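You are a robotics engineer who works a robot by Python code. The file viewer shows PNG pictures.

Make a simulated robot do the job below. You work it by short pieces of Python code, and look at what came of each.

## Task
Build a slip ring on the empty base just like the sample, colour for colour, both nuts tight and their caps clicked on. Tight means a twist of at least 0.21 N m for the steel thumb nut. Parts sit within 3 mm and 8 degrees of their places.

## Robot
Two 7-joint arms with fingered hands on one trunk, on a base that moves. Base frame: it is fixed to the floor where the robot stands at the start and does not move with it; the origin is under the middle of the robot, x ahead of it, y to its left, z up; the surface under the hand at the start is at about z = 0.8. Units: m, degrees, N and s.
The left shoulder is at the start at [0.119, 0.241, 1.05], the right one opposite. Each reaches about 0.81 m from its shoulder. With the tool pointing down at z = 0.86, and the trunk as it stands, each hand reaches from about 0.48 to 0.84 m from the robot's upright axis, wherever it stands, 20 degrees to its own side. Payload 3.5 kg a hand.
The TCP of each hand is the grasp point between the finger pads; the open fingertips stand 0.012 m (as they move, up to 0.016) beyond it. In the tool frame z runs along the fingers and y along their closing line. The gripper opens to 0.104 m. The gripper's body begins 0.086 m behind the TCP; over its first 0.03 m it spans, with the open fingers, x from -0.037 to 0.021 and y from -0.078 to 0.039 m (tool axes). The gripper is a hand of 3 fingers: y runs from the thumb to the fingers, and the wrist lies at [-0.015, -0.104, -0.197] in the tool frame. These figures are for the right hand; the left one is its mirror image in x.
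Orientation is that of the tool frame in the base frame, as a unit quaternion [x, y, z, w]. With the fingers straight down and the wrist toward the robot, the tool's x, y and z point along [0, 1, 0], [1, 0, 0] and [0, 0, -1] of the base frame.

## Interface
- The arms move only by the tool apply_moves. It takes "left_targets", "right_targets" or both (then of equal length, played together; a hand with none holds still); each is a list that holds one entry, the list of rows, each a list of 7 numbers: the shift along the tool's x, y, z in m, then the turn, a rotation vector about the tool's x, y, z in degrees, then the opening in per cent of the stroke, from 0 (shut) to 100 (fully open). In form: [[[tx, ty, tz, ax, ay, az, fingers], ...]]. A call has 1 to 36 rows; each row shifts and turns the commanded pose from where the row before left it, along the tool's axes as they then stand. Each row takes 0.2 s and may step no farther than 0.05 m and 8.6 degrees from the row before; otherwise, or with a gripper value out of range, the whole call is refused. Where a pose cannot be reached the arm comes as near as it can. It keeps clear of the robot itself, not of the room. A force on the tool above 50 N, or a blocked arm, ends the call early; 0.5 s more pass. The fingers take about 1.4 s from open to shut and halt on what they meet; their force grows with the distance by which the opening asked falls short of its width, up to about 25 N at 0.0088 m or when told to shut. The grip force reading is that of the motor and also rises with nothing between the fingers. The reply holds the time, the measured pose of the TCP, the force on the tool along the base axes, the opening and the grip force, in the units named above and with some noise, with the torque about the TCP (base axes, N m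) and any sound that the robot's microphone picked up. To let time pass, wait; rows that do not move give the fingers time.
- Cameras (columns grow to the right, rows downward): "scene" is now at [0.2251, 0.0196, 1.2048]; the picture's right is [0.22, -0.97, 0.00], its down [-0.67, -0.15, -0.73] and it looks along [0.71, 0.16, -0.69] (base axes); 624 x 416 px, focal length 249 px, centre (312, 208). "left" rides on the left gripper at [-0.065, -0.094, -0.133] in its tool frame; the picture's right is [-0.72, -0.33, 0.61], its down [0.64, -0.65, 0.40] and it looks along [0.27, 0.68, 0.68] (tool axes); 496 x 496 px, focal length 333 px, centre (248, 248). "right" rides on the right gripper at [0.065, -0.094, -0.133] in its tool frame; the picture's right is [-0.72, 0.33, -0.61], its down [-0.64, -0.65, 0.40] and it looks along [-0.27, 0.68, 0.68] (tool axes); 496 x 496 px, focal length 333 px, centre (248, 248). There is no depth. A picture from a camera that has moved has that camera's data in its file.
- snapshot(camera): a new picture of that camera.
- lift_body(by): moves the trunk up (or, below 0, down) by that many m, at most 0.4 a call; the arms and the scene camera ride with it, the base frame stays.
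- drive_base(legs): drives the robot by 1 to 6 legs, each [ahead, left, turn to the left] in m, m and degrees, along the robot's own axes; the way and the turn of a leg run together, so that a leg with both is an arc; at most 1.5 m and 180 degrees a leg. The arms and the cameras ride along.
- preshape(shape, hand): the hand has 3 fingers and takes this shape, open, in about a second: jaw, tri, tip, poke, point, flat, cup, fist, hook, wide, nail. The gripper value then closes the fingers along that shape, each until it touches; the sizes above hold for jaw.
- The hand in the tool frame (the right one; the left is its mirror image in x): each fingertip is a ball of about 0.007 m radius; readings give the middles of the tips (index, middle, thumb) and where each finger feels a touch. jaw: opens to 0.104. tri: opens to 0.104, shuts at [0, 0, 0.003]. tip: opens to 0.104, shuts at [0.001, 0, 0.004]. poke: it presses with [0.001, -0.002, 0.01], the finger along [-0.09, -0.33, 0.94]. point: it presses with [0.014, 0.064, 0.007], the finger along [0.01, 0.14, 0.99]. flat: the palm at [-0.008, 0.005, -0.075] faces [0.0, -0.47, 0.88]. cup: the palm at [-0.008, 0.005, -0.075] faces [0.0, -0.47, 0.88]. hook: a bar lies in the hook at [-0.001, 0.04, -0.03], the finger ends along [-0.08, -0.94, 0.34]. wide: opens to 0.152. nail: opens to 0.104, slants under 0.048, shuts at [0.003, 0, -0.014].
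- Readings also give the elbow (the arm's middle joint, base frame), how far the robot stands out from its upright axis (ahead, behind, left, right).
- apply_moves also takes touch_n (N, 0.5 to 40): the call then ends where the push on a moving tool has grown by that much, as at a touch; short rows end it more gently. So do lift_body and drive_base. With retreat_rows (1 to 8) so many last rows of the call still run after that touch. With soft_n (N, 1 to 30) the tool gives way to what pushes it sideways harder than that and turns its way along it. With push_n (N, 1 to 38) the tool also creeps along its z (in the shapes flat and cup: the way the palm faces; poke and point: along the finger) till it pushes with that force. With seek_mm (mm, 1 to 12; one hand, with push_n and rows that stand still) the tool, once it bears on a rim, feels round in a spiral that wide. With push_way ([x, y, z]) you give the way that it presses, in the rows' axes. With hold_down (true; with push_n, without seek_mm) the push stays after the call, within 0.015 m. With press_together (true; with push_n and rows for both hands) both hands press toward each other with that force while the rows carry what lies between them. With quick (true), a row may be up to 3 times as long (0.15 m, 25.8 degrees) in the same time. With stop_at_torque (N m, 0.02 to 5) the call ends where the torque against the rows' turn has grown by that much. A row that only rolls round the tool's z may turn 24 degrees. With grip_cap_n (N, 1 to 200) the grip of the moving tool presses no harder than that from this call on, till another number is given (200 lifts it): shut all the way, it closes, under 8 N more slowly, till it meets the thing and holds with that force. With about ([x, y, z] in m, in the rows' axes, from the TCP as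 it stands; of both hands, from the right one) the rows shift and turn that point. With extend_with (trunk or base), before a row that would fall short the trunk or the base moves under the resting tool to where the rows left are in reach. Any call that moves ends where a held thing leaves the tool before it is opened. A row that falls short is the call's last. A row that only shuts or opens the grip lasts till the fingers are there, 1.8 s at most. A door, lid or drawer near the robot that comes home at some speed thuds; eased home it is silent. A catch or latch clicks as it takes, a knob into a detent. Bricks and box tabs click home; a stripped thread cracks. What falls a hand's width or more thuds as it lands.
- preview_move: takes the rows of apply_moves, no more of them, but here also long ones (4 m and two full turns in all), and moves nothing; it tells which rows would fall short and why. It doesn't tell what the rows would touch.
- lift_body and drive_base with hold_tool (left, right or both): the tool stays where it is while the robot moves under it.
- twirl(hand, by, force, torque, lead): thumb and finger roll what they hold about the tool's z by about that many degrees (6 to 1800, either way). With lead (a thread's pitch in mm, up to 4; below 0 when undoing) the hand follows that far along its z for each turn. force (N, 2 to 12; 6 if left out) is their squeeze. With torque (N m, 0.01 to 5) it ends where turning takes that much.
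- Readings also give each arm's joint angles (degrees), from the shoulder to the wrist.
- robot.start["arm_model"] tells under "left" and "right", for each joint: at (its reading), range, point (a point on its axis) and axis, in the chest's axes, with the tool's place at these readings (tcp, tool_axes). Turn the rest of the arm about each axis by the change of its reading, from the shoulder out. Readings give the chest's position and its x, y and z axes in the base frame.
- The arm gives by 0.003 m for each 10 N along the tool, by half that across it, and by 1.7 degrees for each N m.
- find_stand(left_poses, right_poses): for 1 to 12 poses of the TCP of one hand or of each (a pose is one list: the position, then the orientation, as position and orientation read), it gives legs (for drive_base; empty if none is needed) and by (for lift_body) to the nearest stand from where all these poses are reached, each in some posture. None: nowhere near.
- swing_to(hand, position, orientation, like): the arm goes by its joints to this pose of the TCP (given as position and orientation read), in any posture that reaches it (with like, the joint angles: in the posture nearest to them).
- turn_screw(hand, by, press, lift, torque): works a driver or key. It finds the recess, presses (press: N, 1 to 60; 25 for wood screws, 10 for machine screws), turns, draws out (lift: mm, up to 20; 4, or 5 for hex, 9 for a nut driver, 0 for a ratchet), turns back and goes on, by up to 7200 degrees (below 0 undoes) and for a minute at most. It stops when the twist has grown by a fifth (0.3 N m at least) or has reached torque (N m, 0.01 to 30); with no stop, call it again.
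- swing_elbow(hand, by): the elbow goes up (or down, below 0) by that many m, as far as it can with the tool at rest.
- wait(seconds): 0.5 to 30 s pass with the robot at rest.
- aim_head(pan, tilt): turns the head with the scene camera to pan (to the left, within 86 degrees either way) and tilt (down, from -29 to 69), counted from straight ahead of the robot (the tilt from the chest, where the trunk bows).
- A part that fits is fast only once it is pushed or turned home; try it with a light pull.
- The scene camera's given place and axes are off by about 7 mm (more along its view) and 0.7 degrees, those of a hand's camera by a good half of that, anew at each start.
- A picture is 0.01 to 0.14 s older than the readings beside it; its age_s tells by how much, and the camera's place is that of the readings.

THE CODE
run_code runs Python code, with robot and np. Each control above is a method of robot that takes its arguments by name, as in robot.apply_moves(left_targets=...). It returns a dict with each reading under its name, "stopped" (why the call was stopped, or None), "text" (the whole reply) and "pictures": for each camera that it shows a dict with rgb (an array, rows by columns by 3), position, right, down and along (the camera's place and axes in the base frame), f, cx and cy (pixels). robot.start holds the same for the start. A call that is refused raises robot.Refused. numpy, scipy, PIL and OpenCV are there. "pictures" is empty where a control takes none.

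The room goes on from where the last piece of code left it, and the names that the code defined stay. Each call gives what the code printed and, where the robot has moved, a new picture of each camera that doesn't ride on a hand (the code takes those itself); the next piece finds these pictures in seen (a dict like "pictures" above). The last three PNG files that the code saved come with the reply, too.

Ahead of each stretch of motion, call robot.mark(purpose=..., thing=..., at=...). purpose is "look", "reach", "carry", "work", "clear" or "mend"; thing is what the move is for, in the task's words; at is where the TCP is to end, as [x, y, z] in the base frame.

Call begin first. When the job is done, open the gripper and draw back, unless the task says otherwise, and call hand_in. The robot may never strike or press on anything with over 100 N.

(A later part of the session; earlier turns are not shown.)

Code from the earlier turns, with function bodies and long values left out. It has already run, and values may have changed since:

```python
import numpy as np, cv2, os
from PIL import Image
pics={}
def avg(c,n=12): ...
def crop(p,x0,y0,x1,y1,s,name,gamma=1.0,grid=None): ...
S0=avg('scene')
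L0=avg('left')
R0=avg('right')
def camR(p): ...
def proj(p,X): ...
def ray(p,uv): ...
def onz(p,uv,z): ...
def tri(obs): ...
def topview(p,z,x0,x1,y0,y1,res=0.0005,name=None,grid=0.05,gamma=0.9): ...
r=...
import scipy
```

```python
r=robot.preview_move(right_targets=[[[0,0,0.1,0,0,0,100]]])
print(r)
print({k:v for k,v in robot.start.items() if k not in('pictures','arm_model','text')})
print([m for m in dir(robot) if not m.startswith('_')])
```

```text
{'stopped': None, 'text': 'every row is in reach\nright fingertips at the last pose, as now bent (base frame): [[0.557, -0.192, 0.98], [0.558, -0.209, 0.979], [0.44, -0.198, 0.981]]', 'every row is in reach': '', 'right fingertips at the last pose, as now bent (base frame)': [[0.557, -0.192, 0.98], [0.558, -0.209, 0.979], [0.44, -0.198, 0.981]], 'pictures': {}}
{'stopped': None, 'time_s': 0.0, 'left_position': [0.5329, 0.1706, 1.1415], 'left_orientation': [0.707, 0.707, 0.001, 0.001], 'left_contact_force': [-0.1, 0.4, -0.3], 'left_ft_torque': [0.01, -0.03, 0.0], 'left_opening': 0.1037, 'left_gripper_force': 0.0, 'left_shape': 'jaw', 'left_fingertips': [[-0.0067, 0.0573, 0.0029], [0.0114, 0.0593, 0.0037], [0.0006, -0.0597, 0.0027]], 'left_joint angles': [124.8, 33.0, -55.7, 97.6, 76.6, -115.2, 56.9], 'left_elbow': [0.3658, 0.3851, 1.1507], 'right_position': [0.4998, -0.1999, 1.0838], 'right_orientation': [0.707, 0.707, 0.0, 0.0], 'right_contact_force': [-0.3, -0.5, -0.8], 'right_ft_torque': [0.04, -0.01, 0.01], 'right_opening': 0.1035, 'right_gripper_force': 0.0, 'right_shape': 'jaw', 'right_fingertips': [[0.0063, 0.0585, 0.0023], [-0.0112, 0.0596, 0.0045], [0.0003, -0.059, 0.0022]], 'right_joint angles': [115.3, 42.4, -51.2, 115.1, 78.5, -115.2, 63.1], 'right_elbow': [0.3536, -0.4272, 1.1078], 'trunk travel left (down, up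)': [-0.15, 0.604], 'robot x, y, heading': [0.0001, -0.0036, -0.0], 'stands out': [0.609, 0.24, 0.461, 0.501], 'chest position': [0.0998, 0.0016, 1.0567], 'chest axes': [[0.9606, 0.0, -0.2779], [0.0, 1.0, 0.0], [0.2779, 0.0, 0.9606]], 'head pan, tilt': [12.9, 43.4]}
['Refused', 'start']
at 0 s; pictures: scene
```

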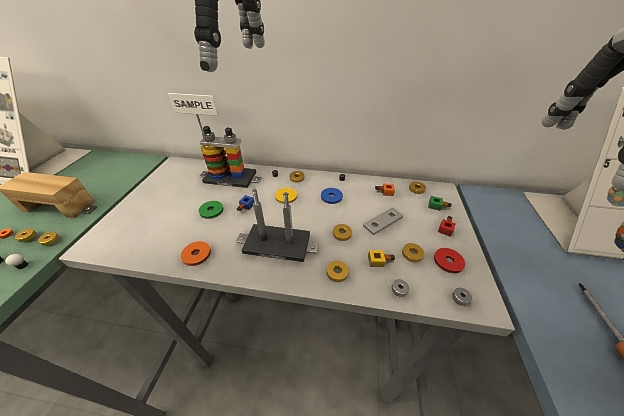

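```python
src=r'''
import numpy as np, cv2
from scipy.spatial.transform import Rotation as Rot
from scipy.optimize import least_squares
from scipy.ndimage import map_coordinates, gaussian_filter
P={};PR={}
def setp(n,v,s=None,m=None):
    P[n]=float(v)
    if s is not None: PR[n]=(float(v if m is None else m),s)
for c,sp,sr in (('scene',.007,.7),('left',.004,.45),('right',.004,.45)):
    for i in range(3): setp(f'{c}.p{i}',0,sp); setp(f'{c}.r{i}',0,np.radians(sr))
def cal(p,Q=None):
    Q=P if Q is None else Q
    c=p['cam']; R=p['R0']
    dp=np.array([Q[f'{c}.p{i}'] for i in range(3)]); dr=np.array([Q[f'{c}.r{i}'] for i in range(3)])
    pos=p['pos0']+R@dp; R2=R@Rot.from_rotvec(dr).as_matrix()
    v=p.get('id')
    if f'{v}.p0' in Q:
        pos=pos+np.array([Q[f'{v}.p{i}'] for i in range(3)]); R2=Rot.from_rotvec([Q[f'{v}.r{i}'] for i in range(3)]).as_matrix()@R2
    q=dict(p); q['position']=pos; q['R']=R2; q['right'],q['down'],q['along']=R2.T
    return q
def pj(q,X):
    y=(np.asarray(X,float)-q['position'])@q['R']
    return np.stack([q['f']*y[...,0]/y[...,2]+q['cx']-.5,q['f']*y[...,1]/y[...,2]+q['cy']-.5],-1)
def Rz(a):
    c,s=np.cos(a),np.sin(a); return np.array([[c,-s,0],[s,c,0],[0,0,1]])
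OBJ={}   # name -> class
def pose(n,Q):
    t=np.array([Q[n+'.x'],Q[n+'.y'],Q[n+'.z'] if n+'.z' in Q else Q['zt']])
    R=Rz(Q.get(n+'.a',0))
    if n+'.tx' in Q: R=Rot.from_rotvec([Q[n+'.tx'],Q[n+'.ty'],0]).as_matrix()@R
    return t,R
def circ(r,z,n,cx=0,cy=0):
    a=(np.arange(n)+.5)*2*np.pi/n
    return np.stack([cx+r*np.cos(a),cy+r*np.sin(a),np.full(n,z)],1),np.stack([-np.sin(a),np.cos(a),0*a],1),np.stack([np.cos(a),np.sin(a),0*a],1)
def seg(a,b,n):
    a=np.array(a,float);b=np.array(b,float);t=(np.arange(n)+1)/(n+1)
    return a+np.outer(t,b-a),np.tile((b-a)/np.linalg.norm(b-a),(n,1))
def rect(x0,x1,y0,y1,z,n):
    cs=[(x1,y0),(x1,y1),(x0,y1),(x0,y0)];ns=[(1,0,0),(0,1,0),(-1,0,0),(0,-1,0)]
    X=[];T=[];N=[]
    for i in range(4):
        a,t=seg((*cs[i],z),(*cs[(i+1)%4],z),n);X.append(a);T.append(t);N.append(np.tile(ns[i],(n,1)))
    return np.vstack(X),np.vstack(T),np.vstack(N).astype(float)
def edges(n,Q,C):
    """local edge samples, tangents and weights; C is the camera in the local frame"""
    k=OBJ[n];E=[]
    def facing(X,N):
        d=C-X;d[:,2]=0;return (d*N).sum(1)/np.linalg.norm(d,axis=1)
    def outer(top,bot,wn=.35):
        X,T,N=top;f=facing(X,N);E.append((X,T,np.where(f<0,1,np.where(f>.5,wn,0))))
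        X,T,N=bot;f=facing(X,N);E.append((X,T,np.where(f>.05,1,0)))
    def inner(top,wn=.35):
        X,T,N=top;f=facing(X,N);E.append((X,T,np.where(f>0,1,np.where(f<-.5,wn,0))))
    def sil(r,z0,z1,m,cx=0,cy=0):
        d=C[:2]-[cx,cy];D=np.linalg.norm(d);a=np.arctan2(d[1],d[0]);b=np.arccos(min(r/D,1))
        for s in (1,-1):
            x,y=cx+r*np.cos(a+s*b),cy+r*np.sin(a+s*b);X,T=seg((x,y,z0),(x,y,z1),m);E.append((X,T,np.ones(m)))
    if k in('disc','brass','nut','cap'):
        R,h=Q[k+'.R'],Q[k+'.h'];m=48 if k!='cap' else 24
        outer(circ(R,h,m),circ(R,0,m),.35 if k=='disc' else 0)
        if k!='cap': inner(circ(Q[k+'.r'],h,24),.35 if k=='disc' else 0)
        if k in('cap','nut'): sil(R,0,h,3)
    elif k=='holder':
        a,b,h=Q['holder.a'],Q['holder.b'],Q['holder.h']
        i0=len(E);outer(rect(-a,a,-a,a,h,7),rect(-a,a,-a,a,0,7),.6)
        for i in (i0,i0+1):
            X,T,W=E[i];W[(X[:,0]>a-1e-6)]=0
        inner(rect(-b,b,-b,b,h,4),1)
        for sx in(1,-1):
            for sy in(1,-1):
                X,T=seg((sx*a,sy*a,0),(sx*a,sy*a,h),4)
                f1=sx*(C[0]-sx*a)>0;f2=sy*(C[1]-sy*a)>0
                E.append((X,T,np.full(4,1. if f1!=f2 else 0.)))
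    elif k=='bridge':
        a,b,h,d=Q['bridge.a'],Q['bridge.b'],Q['bridge.h'],Q['post.d']
        outer(rect(-a,a,-b,b,h,12),rect(-a,a,-b,b,0,12),0)
        inner(circ(Q['bridge.r'],h,20,d/2,0),0);s=Q['bridge.s'];inner(rect(-d/2-s,-d/2+s,-s,s,h,4),0)
    elif k=='base':
        a,b,h,d=Q['base.a'],Q['base.b'],Q['base.h'],Q['post.d']
        i0=len(E);outer(rect(-a,a,-b,b,h,20),rect(-a,a,-b,b,0,20),0)
        for i in (i0,i0+1):
            X,T,W=E[i];W[(np.abs(X[:,1])>b-1e-6)&(np.abs(X[:,0])<.016)]=0;W[(X[:,0]<-a+1e-6)&(np.abs(X[:,1])<.022)]=0
    elif k=='tops':
        d=Q['post.d']
        for s in(1,-1):
            X,T,N=circ(Q['post.rt'],Q['post.H'],16,0,Q['post.o']+s*d/2);E.append((X,T,np.ones(16)))
    return [np.concatenate(z) for z in zip(*E)]
def opose(n,Q): return pose('base' if OBJ[n]=='tops' else n,Q)
def model(n,q,Q):
    t,R=opose(n,Q);X,T,W=edges(n,Q,(q['position']-t)@R)
    return X@R.T+t,T@R.T,W
def measure(p,n,rng=2.5,thr=6):
    q=cal(p);X,T,W=model(n,q,P);u=pj(q,X);t=pj(q,X+T*1e-4)-u;t/=np.linalg.norm(t,axis=1,keepdims=True)+1e-12
    nn=np.stack([-t[:,1],t[:,0]],1);s=np.arange(-rng-1,rng+1.01,.125)
    H,Wd=p['rgb'].shape[:2]
    ok=(W>0)&(u[:,0]>3)&(u[:,0]<Wd-4)&(u[:,1]>3)&(u[:,1]<H-4)
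    if p.get('mask') is not None:
        ok&=~p['mask'][np.clip(u[:,1].round().astype(int),0,H-1),np.clip(u[:,0].round().astype(int),0,Wd-1)]
    if 'sm' not in p: p['sm']=gaussian_filter(p['rgb'].astype(np.float32),(.6,.6,0))
    prof=0
    for o in(-.7,0,.7):
        pts=u[:,None]+s[None,:,None]*nn[:,None]+o*t[:,None]
        prof=prof+np.stack([map_coordinates(p['sm'][...,c],[pts[...,1],pts[...,0]],order=1,mode='nearest') for c in range(3)],-1)/3
    g=np.linalg.norm(prof[:,8:]-prof[:,:-8],axis=-1);ss=s[4:-4]
    g=gaussian_filter(g,(0,2))
    pk=np.zeros_like(g,bool);pk[:,1:-1]=(g[:,1:-1]>=g[:,:-2])&(g[:,1:-1]>g[:,2:])
    sc=np.where(pk,g*np.exp(-.5*(ss/(rng*.7))**2),0);j=sc.argmax(1);gm=g[np.arange(len(j)),j]
    ok&=(sc.max(1)>0)&(gm>thr)
    i=np.where(ok)[0]
    return dict(p=p,n=n,i=i,u=u[i]+ss[j[i],None]*nn[i],nn=nn[i],w=W[i]*np.clip(gm[i]/25,.3,1))
def res1(m,Q,q=None):
    q=cal(m['p'],Q) if q is None else q
    X,_,_=model(m['n'],q,Q);return ((pj(q,X[m['i']])-m['u'])*m['nn']).sum(1)
class Spy(dict):
    def __init__(s,d): super().__init__(d); s.used=set()
    def __getitem__(s,k): s.used.add(k); return super().__getitem__(k)
    def get(s,k,d=None):
        if k in s: return s[k]
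        return d
def solve(ms,pts,free,iters=4,sig=.6):
    """ms edge sets, pts list of (residual function of Q); Gauss-Newton with priors"""
    fs=[(lambda Q,m=m:res1(m,Q),m['w']/sig,.5) for m in ms if len(m['i'])]+[(f,1.,None) for f in pts]
    deps=[]
    for f,w,c in fs:
        s=Spy(P);f(s);deps.append([k for k in s.used if free(k)])
    names=sorted(set(sum(deps,[])));ix={k:i for i,k in enumerate(names)}
    for it in range(iters):
        A=np.zeros((len(names),)*2);b=np.zeros(len(names))
        for (f,w,c),dp in zip(fs,deps):
            if not dp: continue
            r=f(P);ww=w*np.ones(len(r))
            if c:
                cc=max(c,1.5*np.median(np.abs(r))) if it<iters-1 else max(c,1.2*np.median(np.abs(r)))
                ww=ww/np.sqrt(1+(r/cc)**2)
            J=[]
            for k in dp:
                v=P[k];P[k]=v+1e-6;J.append((f(P)-r)/1e-6);P[k]=v
            J=np.array(J).T*ww[:,None];ii=[ix[k] for k in dp]
            A[np.ix_(ii,ii)]+=J.T@J;b[ii]-=J.T@(r*ww)
        for k in names:
            m,s=PR.get(k,(P[k],.05 if not k.endswith('.a') else .5));A[ix[k],ix[k]]+=1/s**2;b[ix[k]]+=(m-P[k])/s**2
        d=np.linalg.solve(A,b)
        for k in names:P[k]+=d[ix[k]]
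    return dict(zip(names,np.sqrt(np.diag(np.linalg.inv(A)))))
def overlay(p,names,box=None,s=3,gamma=.9,ms=None):
    from PIL import Image
    q=cal(p);H,W=p['rgb'].shape[:2]
    if box is None: box=(0,0,W,H)
    x0,y0,x1,y1=[int(v) for v in box];x0=max(x0,0);y0=max(y0,0)
    im=(255*(p['rgb'][y0:y1,x0:x1]/255.)**gamma).astype(np.uint8);im=cv2.resize(im,None,fx=s,fy=s,interpolation=cv2.INTER_CUBIC)
    for n in names:
        X,T,Wt=model(n,q,P)
        for u in pj(q,X[Wt>0]): cv2.circle(im,(int((u[0]-x0+.5)*s),int((u[1]-y0+.5)*s)),1,(255,0,255),-1)
    return im
'''
open('fit.py','w').write(src); exec(src)
VIEWS={}
def mkview(p,cam,vid,sp=.0003,sr=.05):
    p=dict(p);p['cam']=cam;p['id']=vid;p['R0']=camR(p);p['pos0']=np.array(p['position']);VIEWS[vid]=p;p['objs']=[]
    for i in range(3): setp(f'{vid}.p{i}',0,sp);setp(f'{vid}.r{i}',0,np.radians(sr))
    return p
S0=mkview(S0,'scene','S0');L0=mkview(L0,'left','L0');R0=mkview(R0,'right','R0')
setp('zt',0.80,0.01)
for k,v in {'disc.R':.027,'disc.r':.007,'disc.h':.006,'brass.R':.0195,'brass.r':.007,'brass.h':.009,'nut.R':.014,'nut.r':.004,'nut.h':.012,'cap.R':.007,'cap.h':.012,
 'holder.a':.013,'holder.b':.006,'holder.h':.016,'bridge.a':.046,'bridge.b':.015,'bridge.h':.005,'bridge.r':.007,'bridge.s':.006,'base.a':.038,'base.b':.062,'base.h':.012,'post.d':.053,'post.H':.135,'post.rt':.004,'post.o':0}.items(): setp(k,v,.005)
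lab={ # top-face middles
'dB':('disc',{'S0':(331.2,194.3),'L0':(406,244.5),'R0':(14,129.3)}),
'dY':('disc',{'S0':(285.5,194.3),'L0':(353.7,303.2)}),
'dG':('disc',{'S0':(210.3,208)}),
'dO':('disc',{'S0':(195.3,251.8)}),
'dR':('disc',{'S0':(449.3,258.7),'R0':(110,330)}),
'b1':('brass',{'S0':(337.2,269)}),
'b2':('brass',{'S0':(342,230.3)}),
'b3':('brass',{'S0':(412.9,250.2),'R0':(63.8,294)}),
'b4':('brass',{'S0':(417.3,185.8),'R0':(171,204)}),
'b5':('brass',{'S0':(296.3,174.8),'L0':(329,262.7)}),
'n1':('nut',{'S0':(400.2,285.6)}),
'n2':('nut',{'S0':(462.6,294.3),'R0':(72,392.6)}),
'c1':('cap',{'S0':(274.3,171.5),'L0':(300.8,286)}),
'c2':('cap',{'S0':(341.8,175.3),'L0':(381.7,205),'R0':(67,113.5)}),
'hB':('holder',{'S0':(245.6,199.2),'L0':(325.2,362.3)}),
'hO':('holder',{'S0':(388.5,186.3),'L0':(462.3,157.3),'R0':(124.7,178.8)}),
'hG':('holder',{'S0':(436.2,199.5),'R0':(173.7,238.5)}),
'hR':('holder',{'S0':(447.3,224),'R0':(153.8,280.6)}),
'hY':('holder',{'S0':(376.7,255)}),
}
pts=[]
def ptres(v,uv,fX,s=.7): return lambda Q:(pj(cal(VIEWS[v],Q),fX(Q))-uv)/s
def loc(n,f): 
    def g(Q):
        t,R=pose(n,Q);return t+R@np.array(f(Q))
    return g
for n,(k,o) in lab.items():
    OBJ[n]=k;X=onz(S0,o['S0'],.8+P[k+'.h']);setp(n+'.x',X[0]);setp(n+'.y',X[1])
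    for v,uv in o.items(): pts.append(ptres(v,uv,loc(n,lambda Q,k=k:(0,0,Q[k+'.h'])))); VIEWS[v]['objs'].append(n)
for n,a in {'hB':-170,'hO':100,'hG':-100,'hR':-12,'hY':-82}.items(): setp(n+'.a',np.radians(a))
OBJ['base']='base';OBJ['tops']='tops';OBJ['br']='bridge'
setp('base.x',.52);setp('base.y',.155);setp('base.a_',0)
```

```text
at 0 s; pictures: none, as the robot has not moved
```

```python
del OBJ['base']
for k in('base.x','base.y','base.a_'): del P[k]
def opose(n,Q): return pose('B' if OBJ[n]=='tops' else n,Q)
OBJ['B']='base'
setp('B.x',.52);setp('B.y',.155);setp('B.a',np.radians(4))
setp('br.x',.635);setp('br.y',-.05);setp('br.a',np.radians(138))
for v,uv,f in [('S0',(309.3,230.8),lambda Q:(Q['base.a'],-Q['base.b'],Q['base.h'])),('L0',(460,328.3),lambda Q:(Q['base.a'],-Q['base.b'],Q['base.h'])),
  ('S0',(253.3,223.6),lambda Q:(Q['base.a'],Q['base.b'],Q['base.h'])),('L0',(378.3,388.8),lambda Q:(Q['base.a'],Q['base.b'],Q['base.h'])),
  ('S0',(303.3,261.2),lambda Q:(-Q['base.a'],-Q['base.b'],0)),('S0',(241.8,252.6),lambda Q:(-Q['base.a'],Q['base.b'],0)),
  ('S0',(254,190.3),lambda Q:(0,Q['post.o']+Q['post.d']/2,Q['post.H'])),('L0',(385,386.3),lambda Q:(0,Q['post.o']+Q['post.d']/2,Q['post.H'])),
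  ('S0',(285.3,193.2),lambda Q:(0,Q['post.o']-Q['post.d']/2,Q['post.H'])),('L0',(434,350),lambda Q:(0,Q['post.o']-Q['post.d']/2,Q['post.H']))]:
    pts.append(ptres(v,uv,loc('B',f)))
for v,uv,sg in [('S0',(374.2,223.7),1),('S0',(391.5,213.8),-1),('R0',(42.3,220.7),1),('R0',(89.4,221.6),-1)]:
    pts.append(ptres(v,uv,loc('br',lambda Q,sg=sg:(sg*Q['post.d']/2,0,Q['bridge.h']))))
S0['objs']+=['B','br'];L0['objs']+=['B','tops'];R0['objs']+=['br']
sd=solve([],pts,lambda k:not (k.split('.')[0] in('disc','brass','nut','cap','holder','bridge') or k[0]=='h' and k.endswith('.a')),6)
print(np.round([np.abs(f(P)).max()*.7 for f in pts],1))
for it in range(4):
    ms=[measure(v,n,2.5 if it<2 else 1.5) for v in (S0,L0,R0) for n in v['objs']]
    sd=solve(ms,pts if it<2 else [pts[i] for i in range(len(pts)-14,len(pts)-4)],lambda k:True,3)
def show(pre,sd=None):
    print('  '.join(f"{k}={(np.degrees(P[k]) if (k.split('.')[-1] in('r0','r1','r2','tx','ty') or (k.endswith('.a') and k.split('.')[0] in OBJ)) else P[k]*1000):.2f}"+(f"±{(np.degrees(sd[k]) if (k.split('.')[-1] in('r0','r1','r2','tx','ty') or (k.endswith('.a') and k.split('.')[0] in OBJ)) else sd[k]*1000):.2f}" if sd and k in sd else '') for k in P if k.split('.')[0] in pre))
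for g in(['zt'],['scene'],['left'],['right'],['disc','brass','nut','cap'],['holder','bridge'],['base','post']): show(g,sd)
for n in OBJ: show([n])
Image.fromarray(overlay(S0,S0['objs'],(170,160,490,320),5)).save('a.png')
Image.fromarray(overlay(L0,L0['objs'],(280,130,496,460),4)).save('b.png')
Image.fromarray(overlay(R0,R0['objs'],(0,100,200,420),4)).save('c.png')
```

```text
[0.2 0.2 0.2 0.3 0.1 0.  0.  0.2 0.1 0.  0.  0.2 0.1 0.1 0.  0.2 0.1 0.  0.1 0.1 0.1 0.  0.2 0.2 0.3 0.3 0.1 0.1 0.1 0.2 0.2 0.1 0.2 0.1 0.  0.1 0.1
 0.3 0.  0.1 0.2 0.2 0.1 0.3 0.1 0.1 0.2 0.  0.1]
zt=800.16±5.82
scene.p0=7.20±2.92  scene.r0=0.49±0.14  scene.p1=2.19±3.16  scene.r1=0.09±0.23  scene.p2=1.40±2.98  scene.r2=-0.05±0.21
left.p0=-0.86±3.09  left.r0=0.11±0.21  left.p1=-1.08±2.80  left.r1=-0.18±0.20  left.p2=3.41±2.62  left.r2=0.18±0.23
right.p0=-0.94±2.94  right.r0=0.59±0.23  right.p1=0.59±2.88  right.r1=0.18±0.23  right.p2=-4.38±2.65  right.r2=0.11±0.22
disc.R=26.95±0.36  disc.r=7.47±0.16  disc.h=6.96±0.30  brass.R=19.88±0.28  brass.r=7.79±0.18  brass.h=9.33±0.39  nut.R=12.80±0.20  nut.r=4.70±0.18  nut.h=14.10±0.56  cap.R=7.69±0.18  cap.h=12.31±0.54
holder.a=12.97±0.18  holder.b=6.22±0.14  holder.h=17.72±0.34  bridge.a=45.86±0.68  bridge.b=14.46±0.37  bridge.h=6.95±0.90  bridge.r=8.51±0.35  bridge.s=8.05±0.42
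base.a=35.94±0.50  base.b=62.00±0.81  base.h=10.04±0.83  post.d=54.63±0.77  post.H=135.78±1.95  post.rt=2.92±0.11  post.o=-0.14±0.49
dB.x=699.05  dB.y=69.26
dY.x=673.98  dY.y=179.70
dG.x=586.73  dG.y=334.95
dO.x=466.32  dO.y=299.77
dR.x=560.06  dR.y=-182.55
b1.x=486.93  b1.y=22.95
b2.x=583.54  b2.y=27.22
b3.x=562.30  b3.y=-115.43
b4.x=778.00  b4.y=-140.25
b5.x=755.22  b5.y=173.74
n1.x=476.27  n1.y=-87.70
n2.x=482.83  n2.y=-188.58
c1.x=753.27  c1.y=234.89
c2.x=776.62  c2.y=53.56
hB.x=622.86  hB.y=259.83  hB.a=-192.39
hO.x=747.28  hO.y=-66.45  hO.a=97.48
hG.x=720.26  hG.y=-176.09  hG.a=-98.38
hR.x=642.69  hR.y=-188.83  hR.a=-18.61
hY.x=528.59  hY.y=-45.31  hY.a=-77.62

br.x=641.67  br.y=-56.51  br.a=137.71
B.x=527.34  B.y=153.14  B.a=3.46
at 0 s; pictures: a.png, b.png, c.png
```

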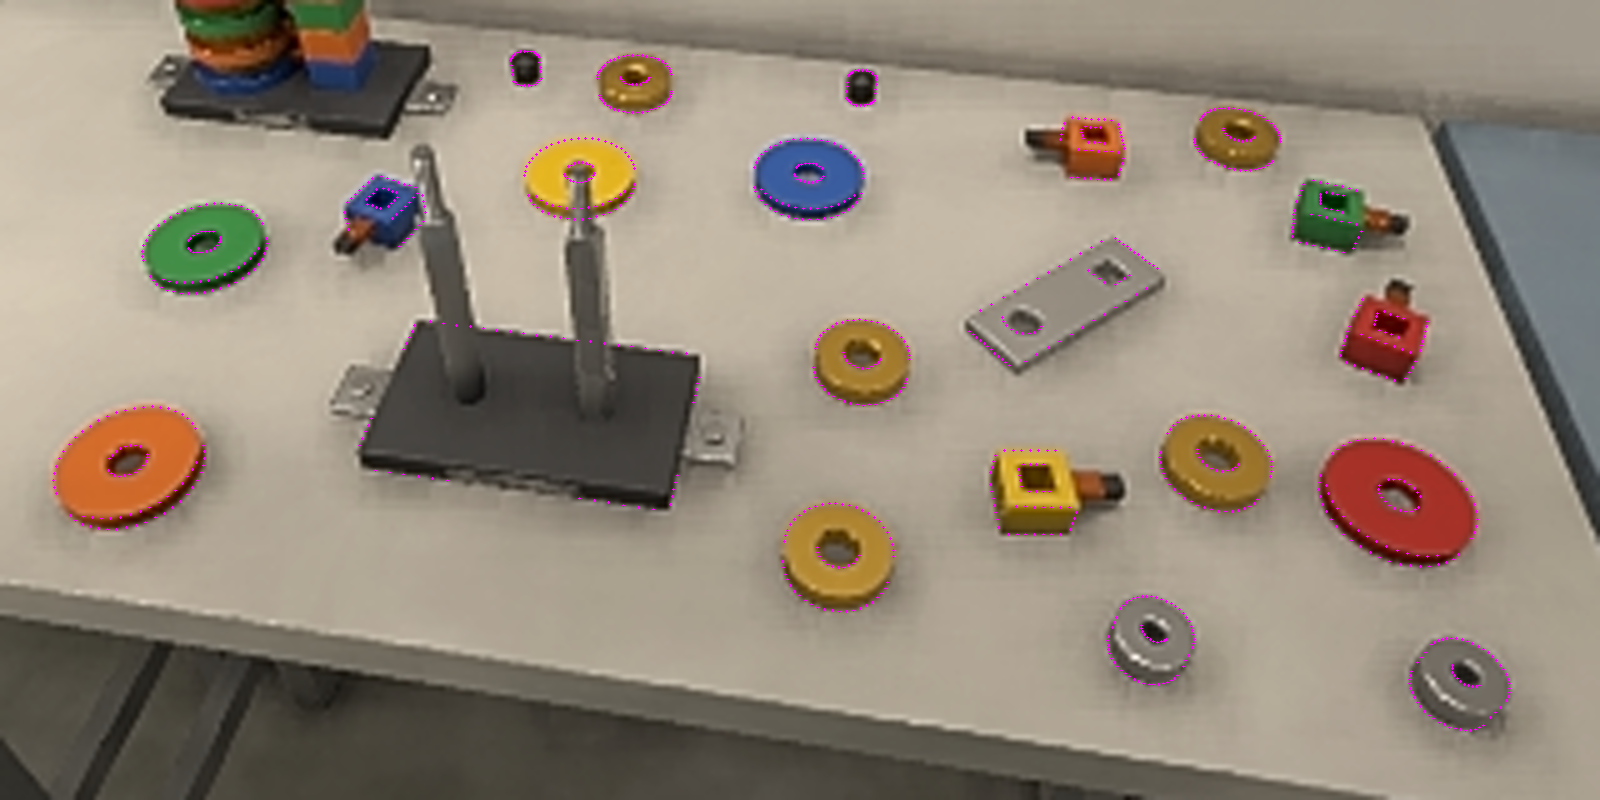

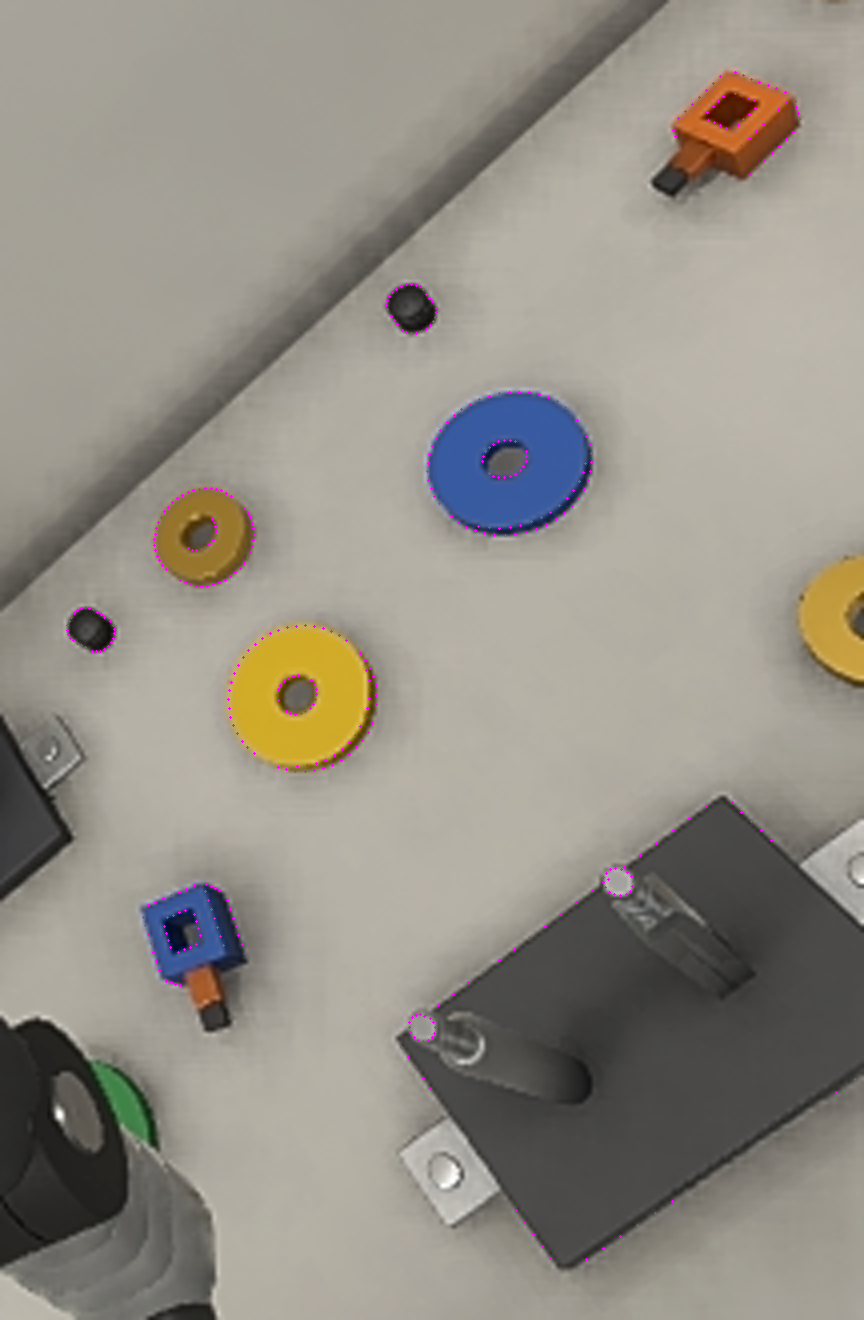

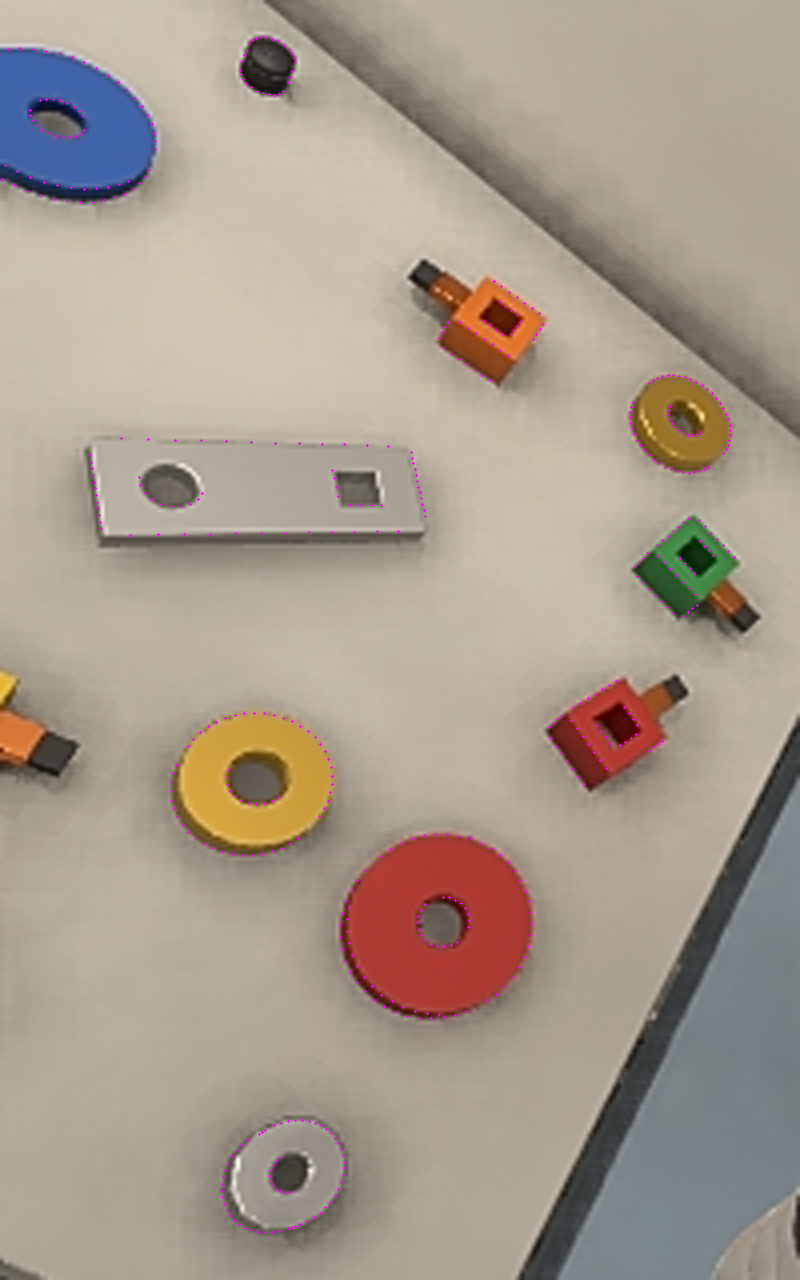

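```python
AM=robot.start['arm_model']
RD=np.array([[0,1,0],[1,0,0],[0,0,-1.]]).T
def Rt(psi,tilt=0,tx=0): return Rz(np.radians(psi))@RD@Rot.from_rotvec([0,np.radians(tilt),0]).as_matrix()@Rot.from_rotvec([np.radians(tx),0,0]).as_matrix()
def quat(R): return Rot.from_matrix(R).as_quat()
def rodr(a,t):
    K=np.array([[0,-a[2],a[1]],[a[2],0,-a[0]],[-a[1],a[0],0]]);return np.eye(3)+np.sin(t)*K+(1-np.cos(t))*K@K
def fk(h,q):
    m=AM[h];R=np.eye(3);t=np.zeros(3);ps=[];ax=[]
    for i in range(7):
        a=np.array(m['axis'][i]);a=a/np.linalg.norm(a);p=np.array(m['point'][i])
        ps.append(R@p+t);ax.append(R@a)
        Ri=rodr(a,np.radians(q[i]-m['at'][i]));t=t+R@(p-Ri@p);R=R@Ri
    return R@np.array(m['tcp'])+t,R@np.array(m['tool_axes']).T,np.array(ps),np.array(ax)
def ik(h,chest,pos,R,q0,mar=2,it=60):
    cp,cR=chest;pt=cR.T@(np.array(pos)-cp);Rr=cR.T@R
    lo,hi=np.array(AM[h]['range']).T;lo=lo+mar;hi=hi-mar;q=np.clip(np.array(q0,float),lo,hi)
    for k in range(it):
        p,Rc,ps,ax=fk(h,q);e=np.r_[pt-p,.2*Rot.from_matrix(Rr@Rc.T).as_rotvec()]
        if np.linalg.norm(e)<2e-4:break
        J=np.vstack([np.cross(ax,p-ps).T,.2*ax.T]);act=np.ones(7)
        for _ in range(3):
            Ja=J*act;d=np.degrees(Ja.T@np.linalg.solve(Ja@Ja.T+2e-4*np.eye(6),e))
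            bad=((q<=lo+1e-6)&(d<0))|((q>=hi-1e-6)&(d>0))
            if not bad.any():break
            act[bad]=0
        d*=min(1,15/np.abs(d).max());q=np.clip(q+d,lo,hi)
    return q,np.linalg.norm(e)
def chest_of(r): return np.array(r['chest position']),np.array(r['chest axes']).T
C0=chest_of(robot.start)
def sweep(h,ch,pos,q0=None):
    q0=AM[h]['at'] if q0 is None else q0
    s0=30 if h=='right' else -30
    q,e=ik(h,ch,pos,Rt(s0),q0,it=150)
    if e>1e-3: return None
    out=[]
    for sg in(-1,1):
        qq=q.copy();ps=s0
        while abs(ps)<270:
            q2,e=ik(h,ch,pos,Rt(ps+sg*6),qq)
            if e>1e-3:break
            qq=q2;ps+=sg*6
        out.append(ps)
    return out,np.round(qq)
for nm,ch in [('now',C0),('now+x.1',(C0[0]+[.1,0,0],C0[1])),('up.1',(np.array([.05,0,1.16]),np.eye(3))),('up.2',(np.array([.1,0,1.26]),np.eye(3))),('up.3',(np.array([.15,0,1.36]),np.eye(3)))]:
    print(nm)
    for h,pos in [('right',(.529,.126,.96)),('right',(.529,.126,.89)),('left',(.529,.126,.96)),('right',(.529,-.045,.81)),('right',(.72,-.176,.81)),('right',(.643,-.189,.81))]:
        print('  ',h,pos,sweep(h,ch,pos))
def pz(pos,psi): return [float(v) for v in list(pos)+list(quat(Rt(psi)))]
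for nm,kw in [('G',dict(right_poses=[pz((.72,-.176,.81),-8),pz((.529,.126,.96),183.5)])),('G2',dict(right_poses=[pz((.72,-.176,.81),171.6),pz((.529,.126,.96),3.5)])),
   ('p180',dict(right_poses=[pz((.529,.126,.96),183.5),pz((.529,.126,.88),183.5)])),('p0',dict(right_poses=[pz((.529,.126,.96),3.5),pz((.526,.18,.96),3.5)])),('Y2',dict(right_poses=[pz((.529,-.045,.81),-168),pz((.529,.126,.96),3.5)])),
   ('R',dict(right_poses=[pz((.643,-.189,.81),-108.6)]))]:
    print(nm,robot.find_stand(**kw)['text'])
```

```text
now
   right (0.529, 0.126, 0.96) ([-30, 126], array([109., -17., -59.,  32., 102., -99., -71.]))
   right (0.529, 0.126, 0.89) ([-30, 132], array([103., -18., -65.,  30., 103., -96., -81.]))
   left (0.529, 0.126, 0.96) ([-204, 132], array([ 145.,   -6., -143.,   64.,  147., -108.,  170.]))
   right (0.529, -0.045, 0.81) ([-120, 222], array([ 110.,   -8., -111.,   48.,  116., -113., -168.]))
   right (0.72, -0.176, 0.81) ([-72, 66], array([ 94.,  16., -58.,  30.,  91., -74., -60.]))
   right (0.643, -0.189, 0.81) ([-120, 114], array([  99.,    9.,  -64.,   11.,   99., -102., -109.]))
now+x.1
   right (0.529, 0.126, 0.96) ([-36, 168], array([ 109.,  -21.,  -66.,   45.,  115., -113.,  -90.]))
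   right (0.529, 0.126, 0.89) ([-30, 174], array([ 102.,  -21.,  -72.,   46.,  111., -111.,  -99.]))
   left (0.529, 0.126, 0.96) ([-246, 120], array([ 164.,   -4., -141.,   98.,  152.,  -92.,  170.]))
   right (0.529, -0.045, 0.81) ([-60, 264], array([ 111.,    0., -103.,   96.,  101., -113., -168.]))
   right (0.72, -0.176, 0.81) ([-132, 132], array([ 100.,    6.,  -68.,   11.,   99., -109., -122.]))
   right (0.643, -0.189, 0.81) ([-126, 216], array([ 111.,   17., -108.,   67.,  109., -113., -167.]))
up.1
   right (0.529, 0.126, 0.96) ([-24, 108], array([ 83., -14., -68.,  31., 100., -80., -66.]))
   right (0.529, 0.126, 0.89) ([-24, 108], array([ 78., -16., -73.,  25., 102., -75., -73.]))
   left (0.529, 0.126, 0.96) ([-180, 138], array([ 107.,   -9., -145.,   42.,  141., -107.,  170.]))
   right (0.529, -0.045, 0.81) ([-102, 138], array([  74.,   -8.,  -83.,   11.,  110.,  -95., -121.]))
   right (0.72, -0.176, 0.81) None
   right (0.643, -0.189, 0.81) ([-78, 72], array([ 69.,  17., -65.,  27., 101., -67., -75.]))
up.2
   right (0.529, 0.126, 0.96) ([-30, 126], array([ 75., -15., -81.,  33., 108., -79., -84.]))
   right (0.529, 0.126, 0.89) ([-24, 120], array([ 69., -17., -86.,  25., 110., -71., -87.]))
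   left (0.529, 0.126, 0.96) ([-228, 96], array([  84.,   11., -102.,   83.,   79., -113.,  169.]))
   right (0.529, -0.045, 0.81) ([-108, 144], array([  65.,   -5.,  -98.,   21.,  119.,  -84., -125.]))
   right (0.72, -0.176, 0.81) ([-36, 36], array([ 61.,   9., -70.,  18.,  94., -37., -45.]))
   right (0.643, -0.189, 0.81) ([-84, 78], array([ 60.,  18., -73.,  28., 110., -60., -87.]))
up.3
   right (0.529, 0.126, 0.96) ([-30, 138], array([  67.,  -20.,  -96.,   25.,  117.,  -75., -101.]))
   right (0.529, 0.126, 0.89) ([-24, 120], array([  60.,  -17., -100.,   25.,  119.,  -59.,  -92.]))
   left (0.529, 0.126, 0.96) ([-240, 90], array([  66.,   13.,  -98.,   89.,   60., -113.,  170.]))
   right (0.529, -0.045, 0.81) ([-90, 132], array([  62.,   -6., -145.,   26.,  -10.,   60.,   50.]))
   right (0.72, -0.176, 0.81) None
   right (0.643, -0.189, 0.81) ([-78, 72], array([  63.,   13., -145.,   26.,   17.,   41.,   68.]))
G legs: [[0.15, 0.15, 0.0]]
by: 0.0
G2 legs: [[0.15, -0.075, 0.0], [0.0, 0.0, 15.0]]
by: -0.1
p180 legs: [[0.15, 0.15, 0.0]]
by: 0.0
p0 legs: [[0.0, 0.075, 0.0]]
by: 0.0
Y2 legs: [[0.075, 0.075, 0.0]]
by: 0.0
R legs: [[0.075, 0.0, 0.0]]
by: -0.1
at 0 s; pictures: scene
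```

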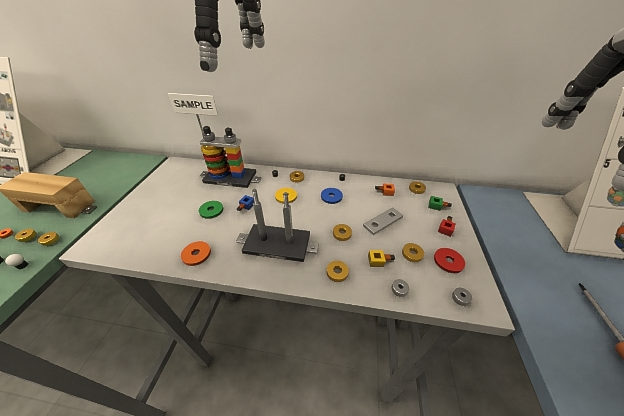

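```python
def chest_at(x,y,hd,dz=0):
    R=Rz(np.radians(hd));return np.array([x,y,dz])+R@C0[0],R@C0[1]
rng=np.random.default_rng(0)
def reach(h,ch,pos,psi,mar=3,tries=4,tilt=0):
    seeds=[AM[h]['at'],[110,0,-100,70,105,-110,-130],[100,10,-60,50,90,-90,0],[110,0,-110,60,110,-110,160]]
    best=None
    for s in seeds[:tries]:
        q,e=ik(h,ch,pos,Rt(psi,tilt),s,mar=mar,it=50)
        if e<5e-4:return q
    return None
sq=(.529,.126);rd=(.526,.18)
import itertools,time
t0=time.time()
tests={'R sq0':('right',(*sq,.96),3.5),'R sq180':('right',(*sq,.96),183.5),'R sq180lo':('right',(*sq,.88),183.5),'R rd30':('right',(*rd,.96),20),'L sq0':('left',(*sq,.96),3.5),'L rd-30':('left',(*rd,.96),-30),
 'hG':('right',(.72,-.176,.81),-8.4),'hR71':('right',(.643,-.189,.81),71.4),'hR-108':('right',(.643,-.189,.81),-108.6),'hY12':('right',(.529,-.045,.81),12),'hY192':('right',(.529,-.045,.81),192),'hB L77':('left',(.623,.26,.81),77.6),'hB R77':('right',(.623,.26,.81),77.6),
 'b4':('right',(.778,-.14,.81),60),'c2':('right',(.777,.054,.81),70),'c1':('left',(.753,.235,.81),-60),'dO':('left',(.466,.30,.81),-45),'n2':('right',(.483,-.189,.81),45)}
print(list(tests))
for x,y,hd in itertools.product((.08,.12,.16),(0,.05,.1),(0,15)):
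    ch=chest_at(x,y,hd)
    print(x,y,hd,[k for k,(h,p,s) in tests.items() if reach(h,ch,p,s) is None])
print(time.time()-t0)
q=cal(S0)
for nm,uv,z in [('FL',(60,259),.8),('FR',(514,329),.8),('BR',(454,182.6),.8),('BL',(169,156),.8),('foot',(208,364),0),('foot',(165,410),0),('foot',(388,402),0)]: print(nm,onz(q,uv,z))
crop(S0,0,240,624,416,2.5,'a.png',0.6,20)
```

```text
['R sq0', 'R sq180', 'R sq180lo', 'R rd30', 'L sq0', 'L rd-30', 'hG', 'hR71', 'hR-108', 'hY12', 'hY192', 'hB L77', 'hB R77', 'b4', 'c2', 'c1', 'dO', 'n2']
0.08 0 0 ['R sq180', 'R sq180lo', 'hB R77', 'c2', 'n2']
0.08 0 15 ['hR-108', 'hY12', 'c1', 'n2']
0.08 0.05 0 ['dO', 'n2']
0.08 0.05 15 ['hY12', 'n2']
code9:27: RuntimeWarning: divide by zero encountered in scalar divide
  d*=min(1,15/np.abs(d).max());q=np.clip(q+d,lo,hi)
0.08 0.1 0 ['hY12', 'dO']
0.08 0.1 15 ['hY12', 'c1', 'n2']
0.12 0 0 ['R sq180', 'R sq180lo', 'L sq0', 'L rd-30', 'hB R77', 'dO', 'n2']
0.12 0 15 ['hR-108', 'hY12', 'n2']
0.12 0.05 0 ['L rd-30', 'hY12', 'dO', 'n2']
0.12 0.05 15 ['hR-108', 'hY12', 'dO', 'n2']
0.12 0.1 0 ['hY12', 'dO', 'n2']
0.12 0.1 15 ['hR-108', 'hY12', 'dO', 'n2']
0.16 0 0 ['L sq0', 'L rd-30', 'hR-108', 'hY12', 'dO', 'n2']
0.16 0 15 ['hY12', 'dO', 'n2']
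0.16 0.05 0 ['L sq0', 'L rd-30', 'hR-108', 'hY12', 'dO', 'n2']
0.16 0.05 15 ['hR-108', 'hY12', 'dO', 'n2']
0.16 0.1 0 ['L rd-30', 'hR-108', 'hY12', 'hB L77', 'dO', 'n2']
0.16 0.1 15 ['R sq0', 'hR-108', 'hY12', 'dO', 'n2']
22.10064172744751
FL [0.3965 0.5496 0.8   ]
FR [ 0.4477 -0.2612  0.8   ]
BR [ 0.8276 -0.24    0.8   ]
BL [0.7753 0.5812 0.8   ]
foot [0.4423 0.5081 0.    ]
foot [0.268  0.5874 0.    ]
foot [ 0.48   -0.2342  0.    ]
at 0 s; pictures: a.png
```

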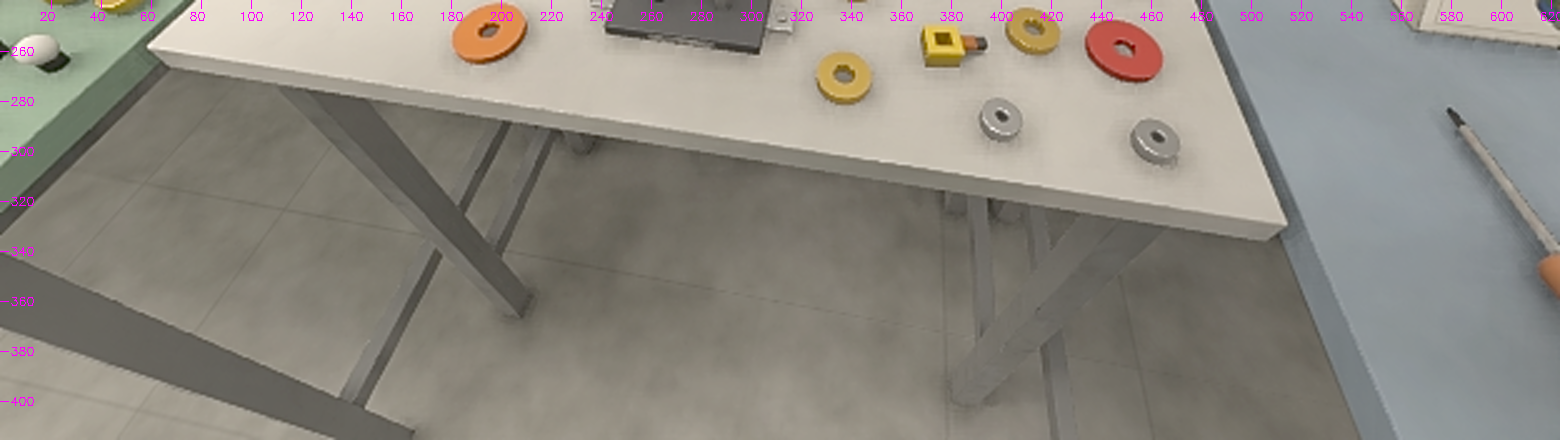

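```python
def margin(h,ch,pos,psi):
    best=-1
    for m in (0,3,6,10,15):
        if reach(h,ch,pos,psi,mar=m,tries=3) is None:break
        best=m
    return best
import warnings;warnings.filterwarnings('ignore')
T2={'sq0':('right',(*sq,.96),3.5),'sq0lo':('right',(*sq,.87),3.5),'sq180':('right',(*sq,.96),183.5),'sq180lo':('right',(*sq,.87),183.5),'Lsq0':('left',(*sq,.96),3.5),'Lrd':('left',(*rd,.96),-50),
'hY192':tests['hY192'],'hY12':tests['hY12'],'hR71':tests['hR71'],'hBL':tests['hB L77'],'c2':tests['c2'],'c1':tests['c1'],'b4':tests['b4'],'dO':('left',(.466,.30,.81),-80),'n2':('right',(.483,-.189,.81),90)}
print(list(T2))
for x,y,hd in [(.06,.06,0),(.08,.05,0),(.08,.08,0),(.10,.06,0),(.10,.09,0),(.08,.05,8),(.1,.04,10),(.08,.08,-8)]:
    ch=chest_at(x,y,hd);print(x,y,hd,[margin(h,ch,p,s) for h,p,s in T2.values()])
```

```text
['sq0', 'sq0lo', 'sq180', 'sq180lo', 'Lsq0', 'Lrd', 'hY192', 'hY12', 'hR71', 'hBL', 'c2', 'c1', 'b4', 'dO', 'n2']
0.06 0.06 0 [15, 15, 0, 6, 15, 15, 15, 6, 15, 15, -1, 15, 15, 15, 15]
0.08 0.05 0 [15, 15, 6, 6, 10, 10, 15, 3, 15, 15, 15, 15, 15, 10, 15]
0.08 0.08 0 [15, 15, 6, 15, 15, 10, 15, 0, 15, 15, 15, 15, 15, 10, 15]
0.1 0.06 0 [15, 15, 10, 10, 10, 6, 15, 0, 15, 15, 15, 15, 15, 6, 15]
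0.1 0.09 0 [15, 15, 10, 15, 15, 10, 15, -1, 15, 10, 15, 15, 15, 3, 15]
0.08 0.05 8 [15, 15, 10, 15, 15, 15, 15, -1, 15, 15, 15, 15, 15, 15, 10]
0.1 0.04 10 [15, 15, 15, 15, 15, 15, 15, -1, 15, 15, 15, 15, 15, 15, 6]
0.08 0.08 -8 [15, 15, -1, -1, 6, 6, 15, 10, 15, 10, -1, 15, 15, 3, 15]
at 0 s; pictures: none, as the robot has not moved
```

```python
LAST={}
def keep(r):
    global LAST
    if 'right_position' in r: LAST=r
    return r
robot.mark(purpose="reach",thing="stand in front of the empty base and the blue disc",at=[0.60,-0.11,1.084])
r=keep(robot.drive_base(legs=[[0.09,0.065,3]]))
print(r['text']); print(r['pictures'].keys())
for c in('left','right','scene'):
    p=robot.snapshot(camera=c)['pictures'][c];print(c,p['position'],p['along'])
    if c!='scene':
        R=Rot.from_quat(r[c+'_orientation']).as_matrix();print(R.T@(p['position']-r[c+'_position']),R.T@p['along'],R.T@p['right'])
        R=Rot.from_quat(robot.start[c+'_orientation']).as_matrix();p=pics[c];print(R.T@(p['position']-robot.start[c+'_position']),R.T@p['along'],R.T@p['right'])
```

```text
time_s: 1.6
left_position: [0.611, 0.2619, 1.1406]
left_orientation: [0.689, 0.725, 0.0, 0.0]
left_contact_force: [0.0, 1.1, 0.1]
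left_ft_torque: [-0.01, -0.02, 0.03]
left_opening: 0.1037
left_gripper_force: 0.1
left_shape: jaw
left_fingertips: [[-0.0067, 0.0573, 0.0029], [0.0114, 0.0593, 0.0037], [0.0006, -0.0597, 0.0027]]
left_joint angles: [124.8, 33.0, -55.7, 97.6, 76.6, -115.2, 56.9]
left_elbow: [0.4331, 0.4688, 1.1508]
right_position: [0.5959, -0.1074, 1.0841]
right_orientation: [0.689, 0.725, 0.0, 0.0]
right_contact_force: [0.0, -0.1, 0.3]
right_ft_torque: [0.02, -0.04, 0.01]
right_opening: 0.1035
right_gripper_force: 0.0
right_shape: jaw
right_fingertips: [[0.0063, 0.0585, 0.0023], [-0.0112, 0.0596, 0.0045], [0.0003, -0.059, 0.0022]]
right_joint angles: [115.3, 42.4, -51.2, 115.1, 78.5, -115.2, 63.1]
right_elbow: [0.4603, -0.3444, 1.1075]
trunk travel left (down, up): [-0.15, 0.604]
robot x, y, heading: [0.0862, 0.0673, 2.9]
stands out: [0.608, 0.24, 0.46, 0.502]
chest position: [0.187, 0.0713, 1.0556]
chest axes: [[0.9596, 0.0465, -0.2776], [-0.0483, 0.9988, 0.0002], [0.2773, 0.0132, 0.9607]]
head pan, tilt: [12.9, 43.4]
dict_keys([])
left [0.5177 0.1936 1.2742] [ 0.67    0.301  -0.6786]
[-0.0635 -0.0967 -0.1336] [0.2665 0.6844 0.6786] [-0.7176 -0.3292  0.6138]
[-0.065  -0.0958 -0.1322] [0.2682 0.6816 0.6809] [-0.7198 -0.3279  0.6119]
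right [ 0.4969 -0.0471  1.2166] [ 0.6972 -0.2331 -0.6779]
[ 0.0653 -0.0958 -0.1325] [-0.2683  0.6844  0.6779] [-0.7204  0.3247 -0.613 ]
[ 0.0675 -0.0956 -0.1326] [-0.2699  0.6831  0.6786] [-0.7185  0.3263 -0.6142]
scene [0.3111 0.0963 1.2049] [ 0.6996  0.1957 -0.6872]
at 2 s; pictures: scene
```

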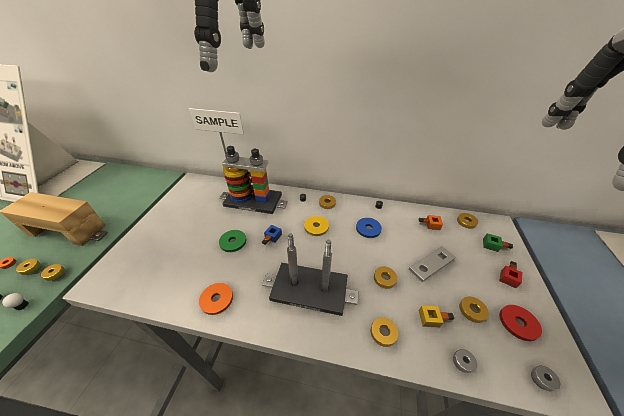

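```python
for v in VIEWS:
    for i in range(3): PR[f'{v}.p{i}']=(0,.001);PR[f'{v}.r{i}']=(0,np.radians(.12))
NV=[0]
def look(cam,n=6,sp=.001,sr=.12):
    NV[0]+=1;p=avg(cam,n);p=mkview(p,cam,cam[0].upper()+str(NV[0]),sp,sr);p['rd']={k:v for k,v in LAST.items() if k not in('pictures','text')}
    if cam!='scene': p['mask']=handmask(p)
    return p
MP={'right':np.array([.0662,-.0957,-.1325]),'left':np.array([-.0645,-.096,-.133])}
def mR(h):
    s=1 if h=='right' else -1
    a=np.array([-.2688*s,.6835,.679]);r=np.array([-.7195,.326*s,-.6133*s]);a/=np.linalg.norm(a);r-=a*(a@r);r/=np.linalg.norm(r)
    return np.array([r,np.cross(a,r),a]).T
def toolcam(h):
    return cal(dict(cam=h,pos0=MP[h],R0=mR(h),f=333.4,cx=248.,cy=248.))
def handmask(p):
    h=p['cam'];s=1 if h=='right' else -1;q=toolcam(h);m=np.zeros((496,496),np.uint8)
    tips=np.array(p['rd'][h+'_fingertips'])
    def caps(ps,rs):
        for i in range(len(ps)-1):
            for t in np.linspace(0,1,14):
                X=np.array(ps[i])*(1-t)+np.array(ps[i+1])*t;r=rs[i]*(1-t)+rs[i+1]*t;d=(X-q['position'])@q['R'][:,2];u=pj(q,X)
                cv2.circle(m,(int(u[0]),int(u[1])),int(r/d*333*1.08),1,-1)
    th=tips[2];caps([th,th*[1,.7,1]+[0,-.014,-.035],[0,-.036+.1*th[1],-.085],[0,-.03,-.11]],[.010,.014,.024,.026])
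    for f in tips[:2]: caps([f,f*[1,.55,1]+[0,.028,-.03],[f[0],.04+.1*f[1],-.06],[f[0],.025,-.09]],[.010,.012,.014,.016])
    poly=np.array([(333,195),(345,168),(385,160),(496,185),(496,450),(400,330),(340,245)])
    if s<0: poly[:,0]=496-poly[:,0]
    cv2.fillPoly(m,[poly],1)
    return m>0
S1=look('scene');L1=look('left');R1=look('right')
def withmask(p,im=None):
    im=p['rgb'].copy();cs,_=cv2.findContours(p['mask'].astype(np.uint8),cv2.RETR_LIST,cv2.CHAIN_APPROX_NONE);cv2.drawContours(im,cs,-1,(0,255,0),1);return im
Image.fromarray(np.hstack([withmask(L1),withmask(R1)])).resize((1786,893)).save('a.png')
crop(S1,205,135,305,220,11,'b.png',0.7,10)
crop(S1,400,200,560,400,6,'c.png',0.9,10)
```

```text
at 2 s; pictures: a.png, b.png, c.png
```

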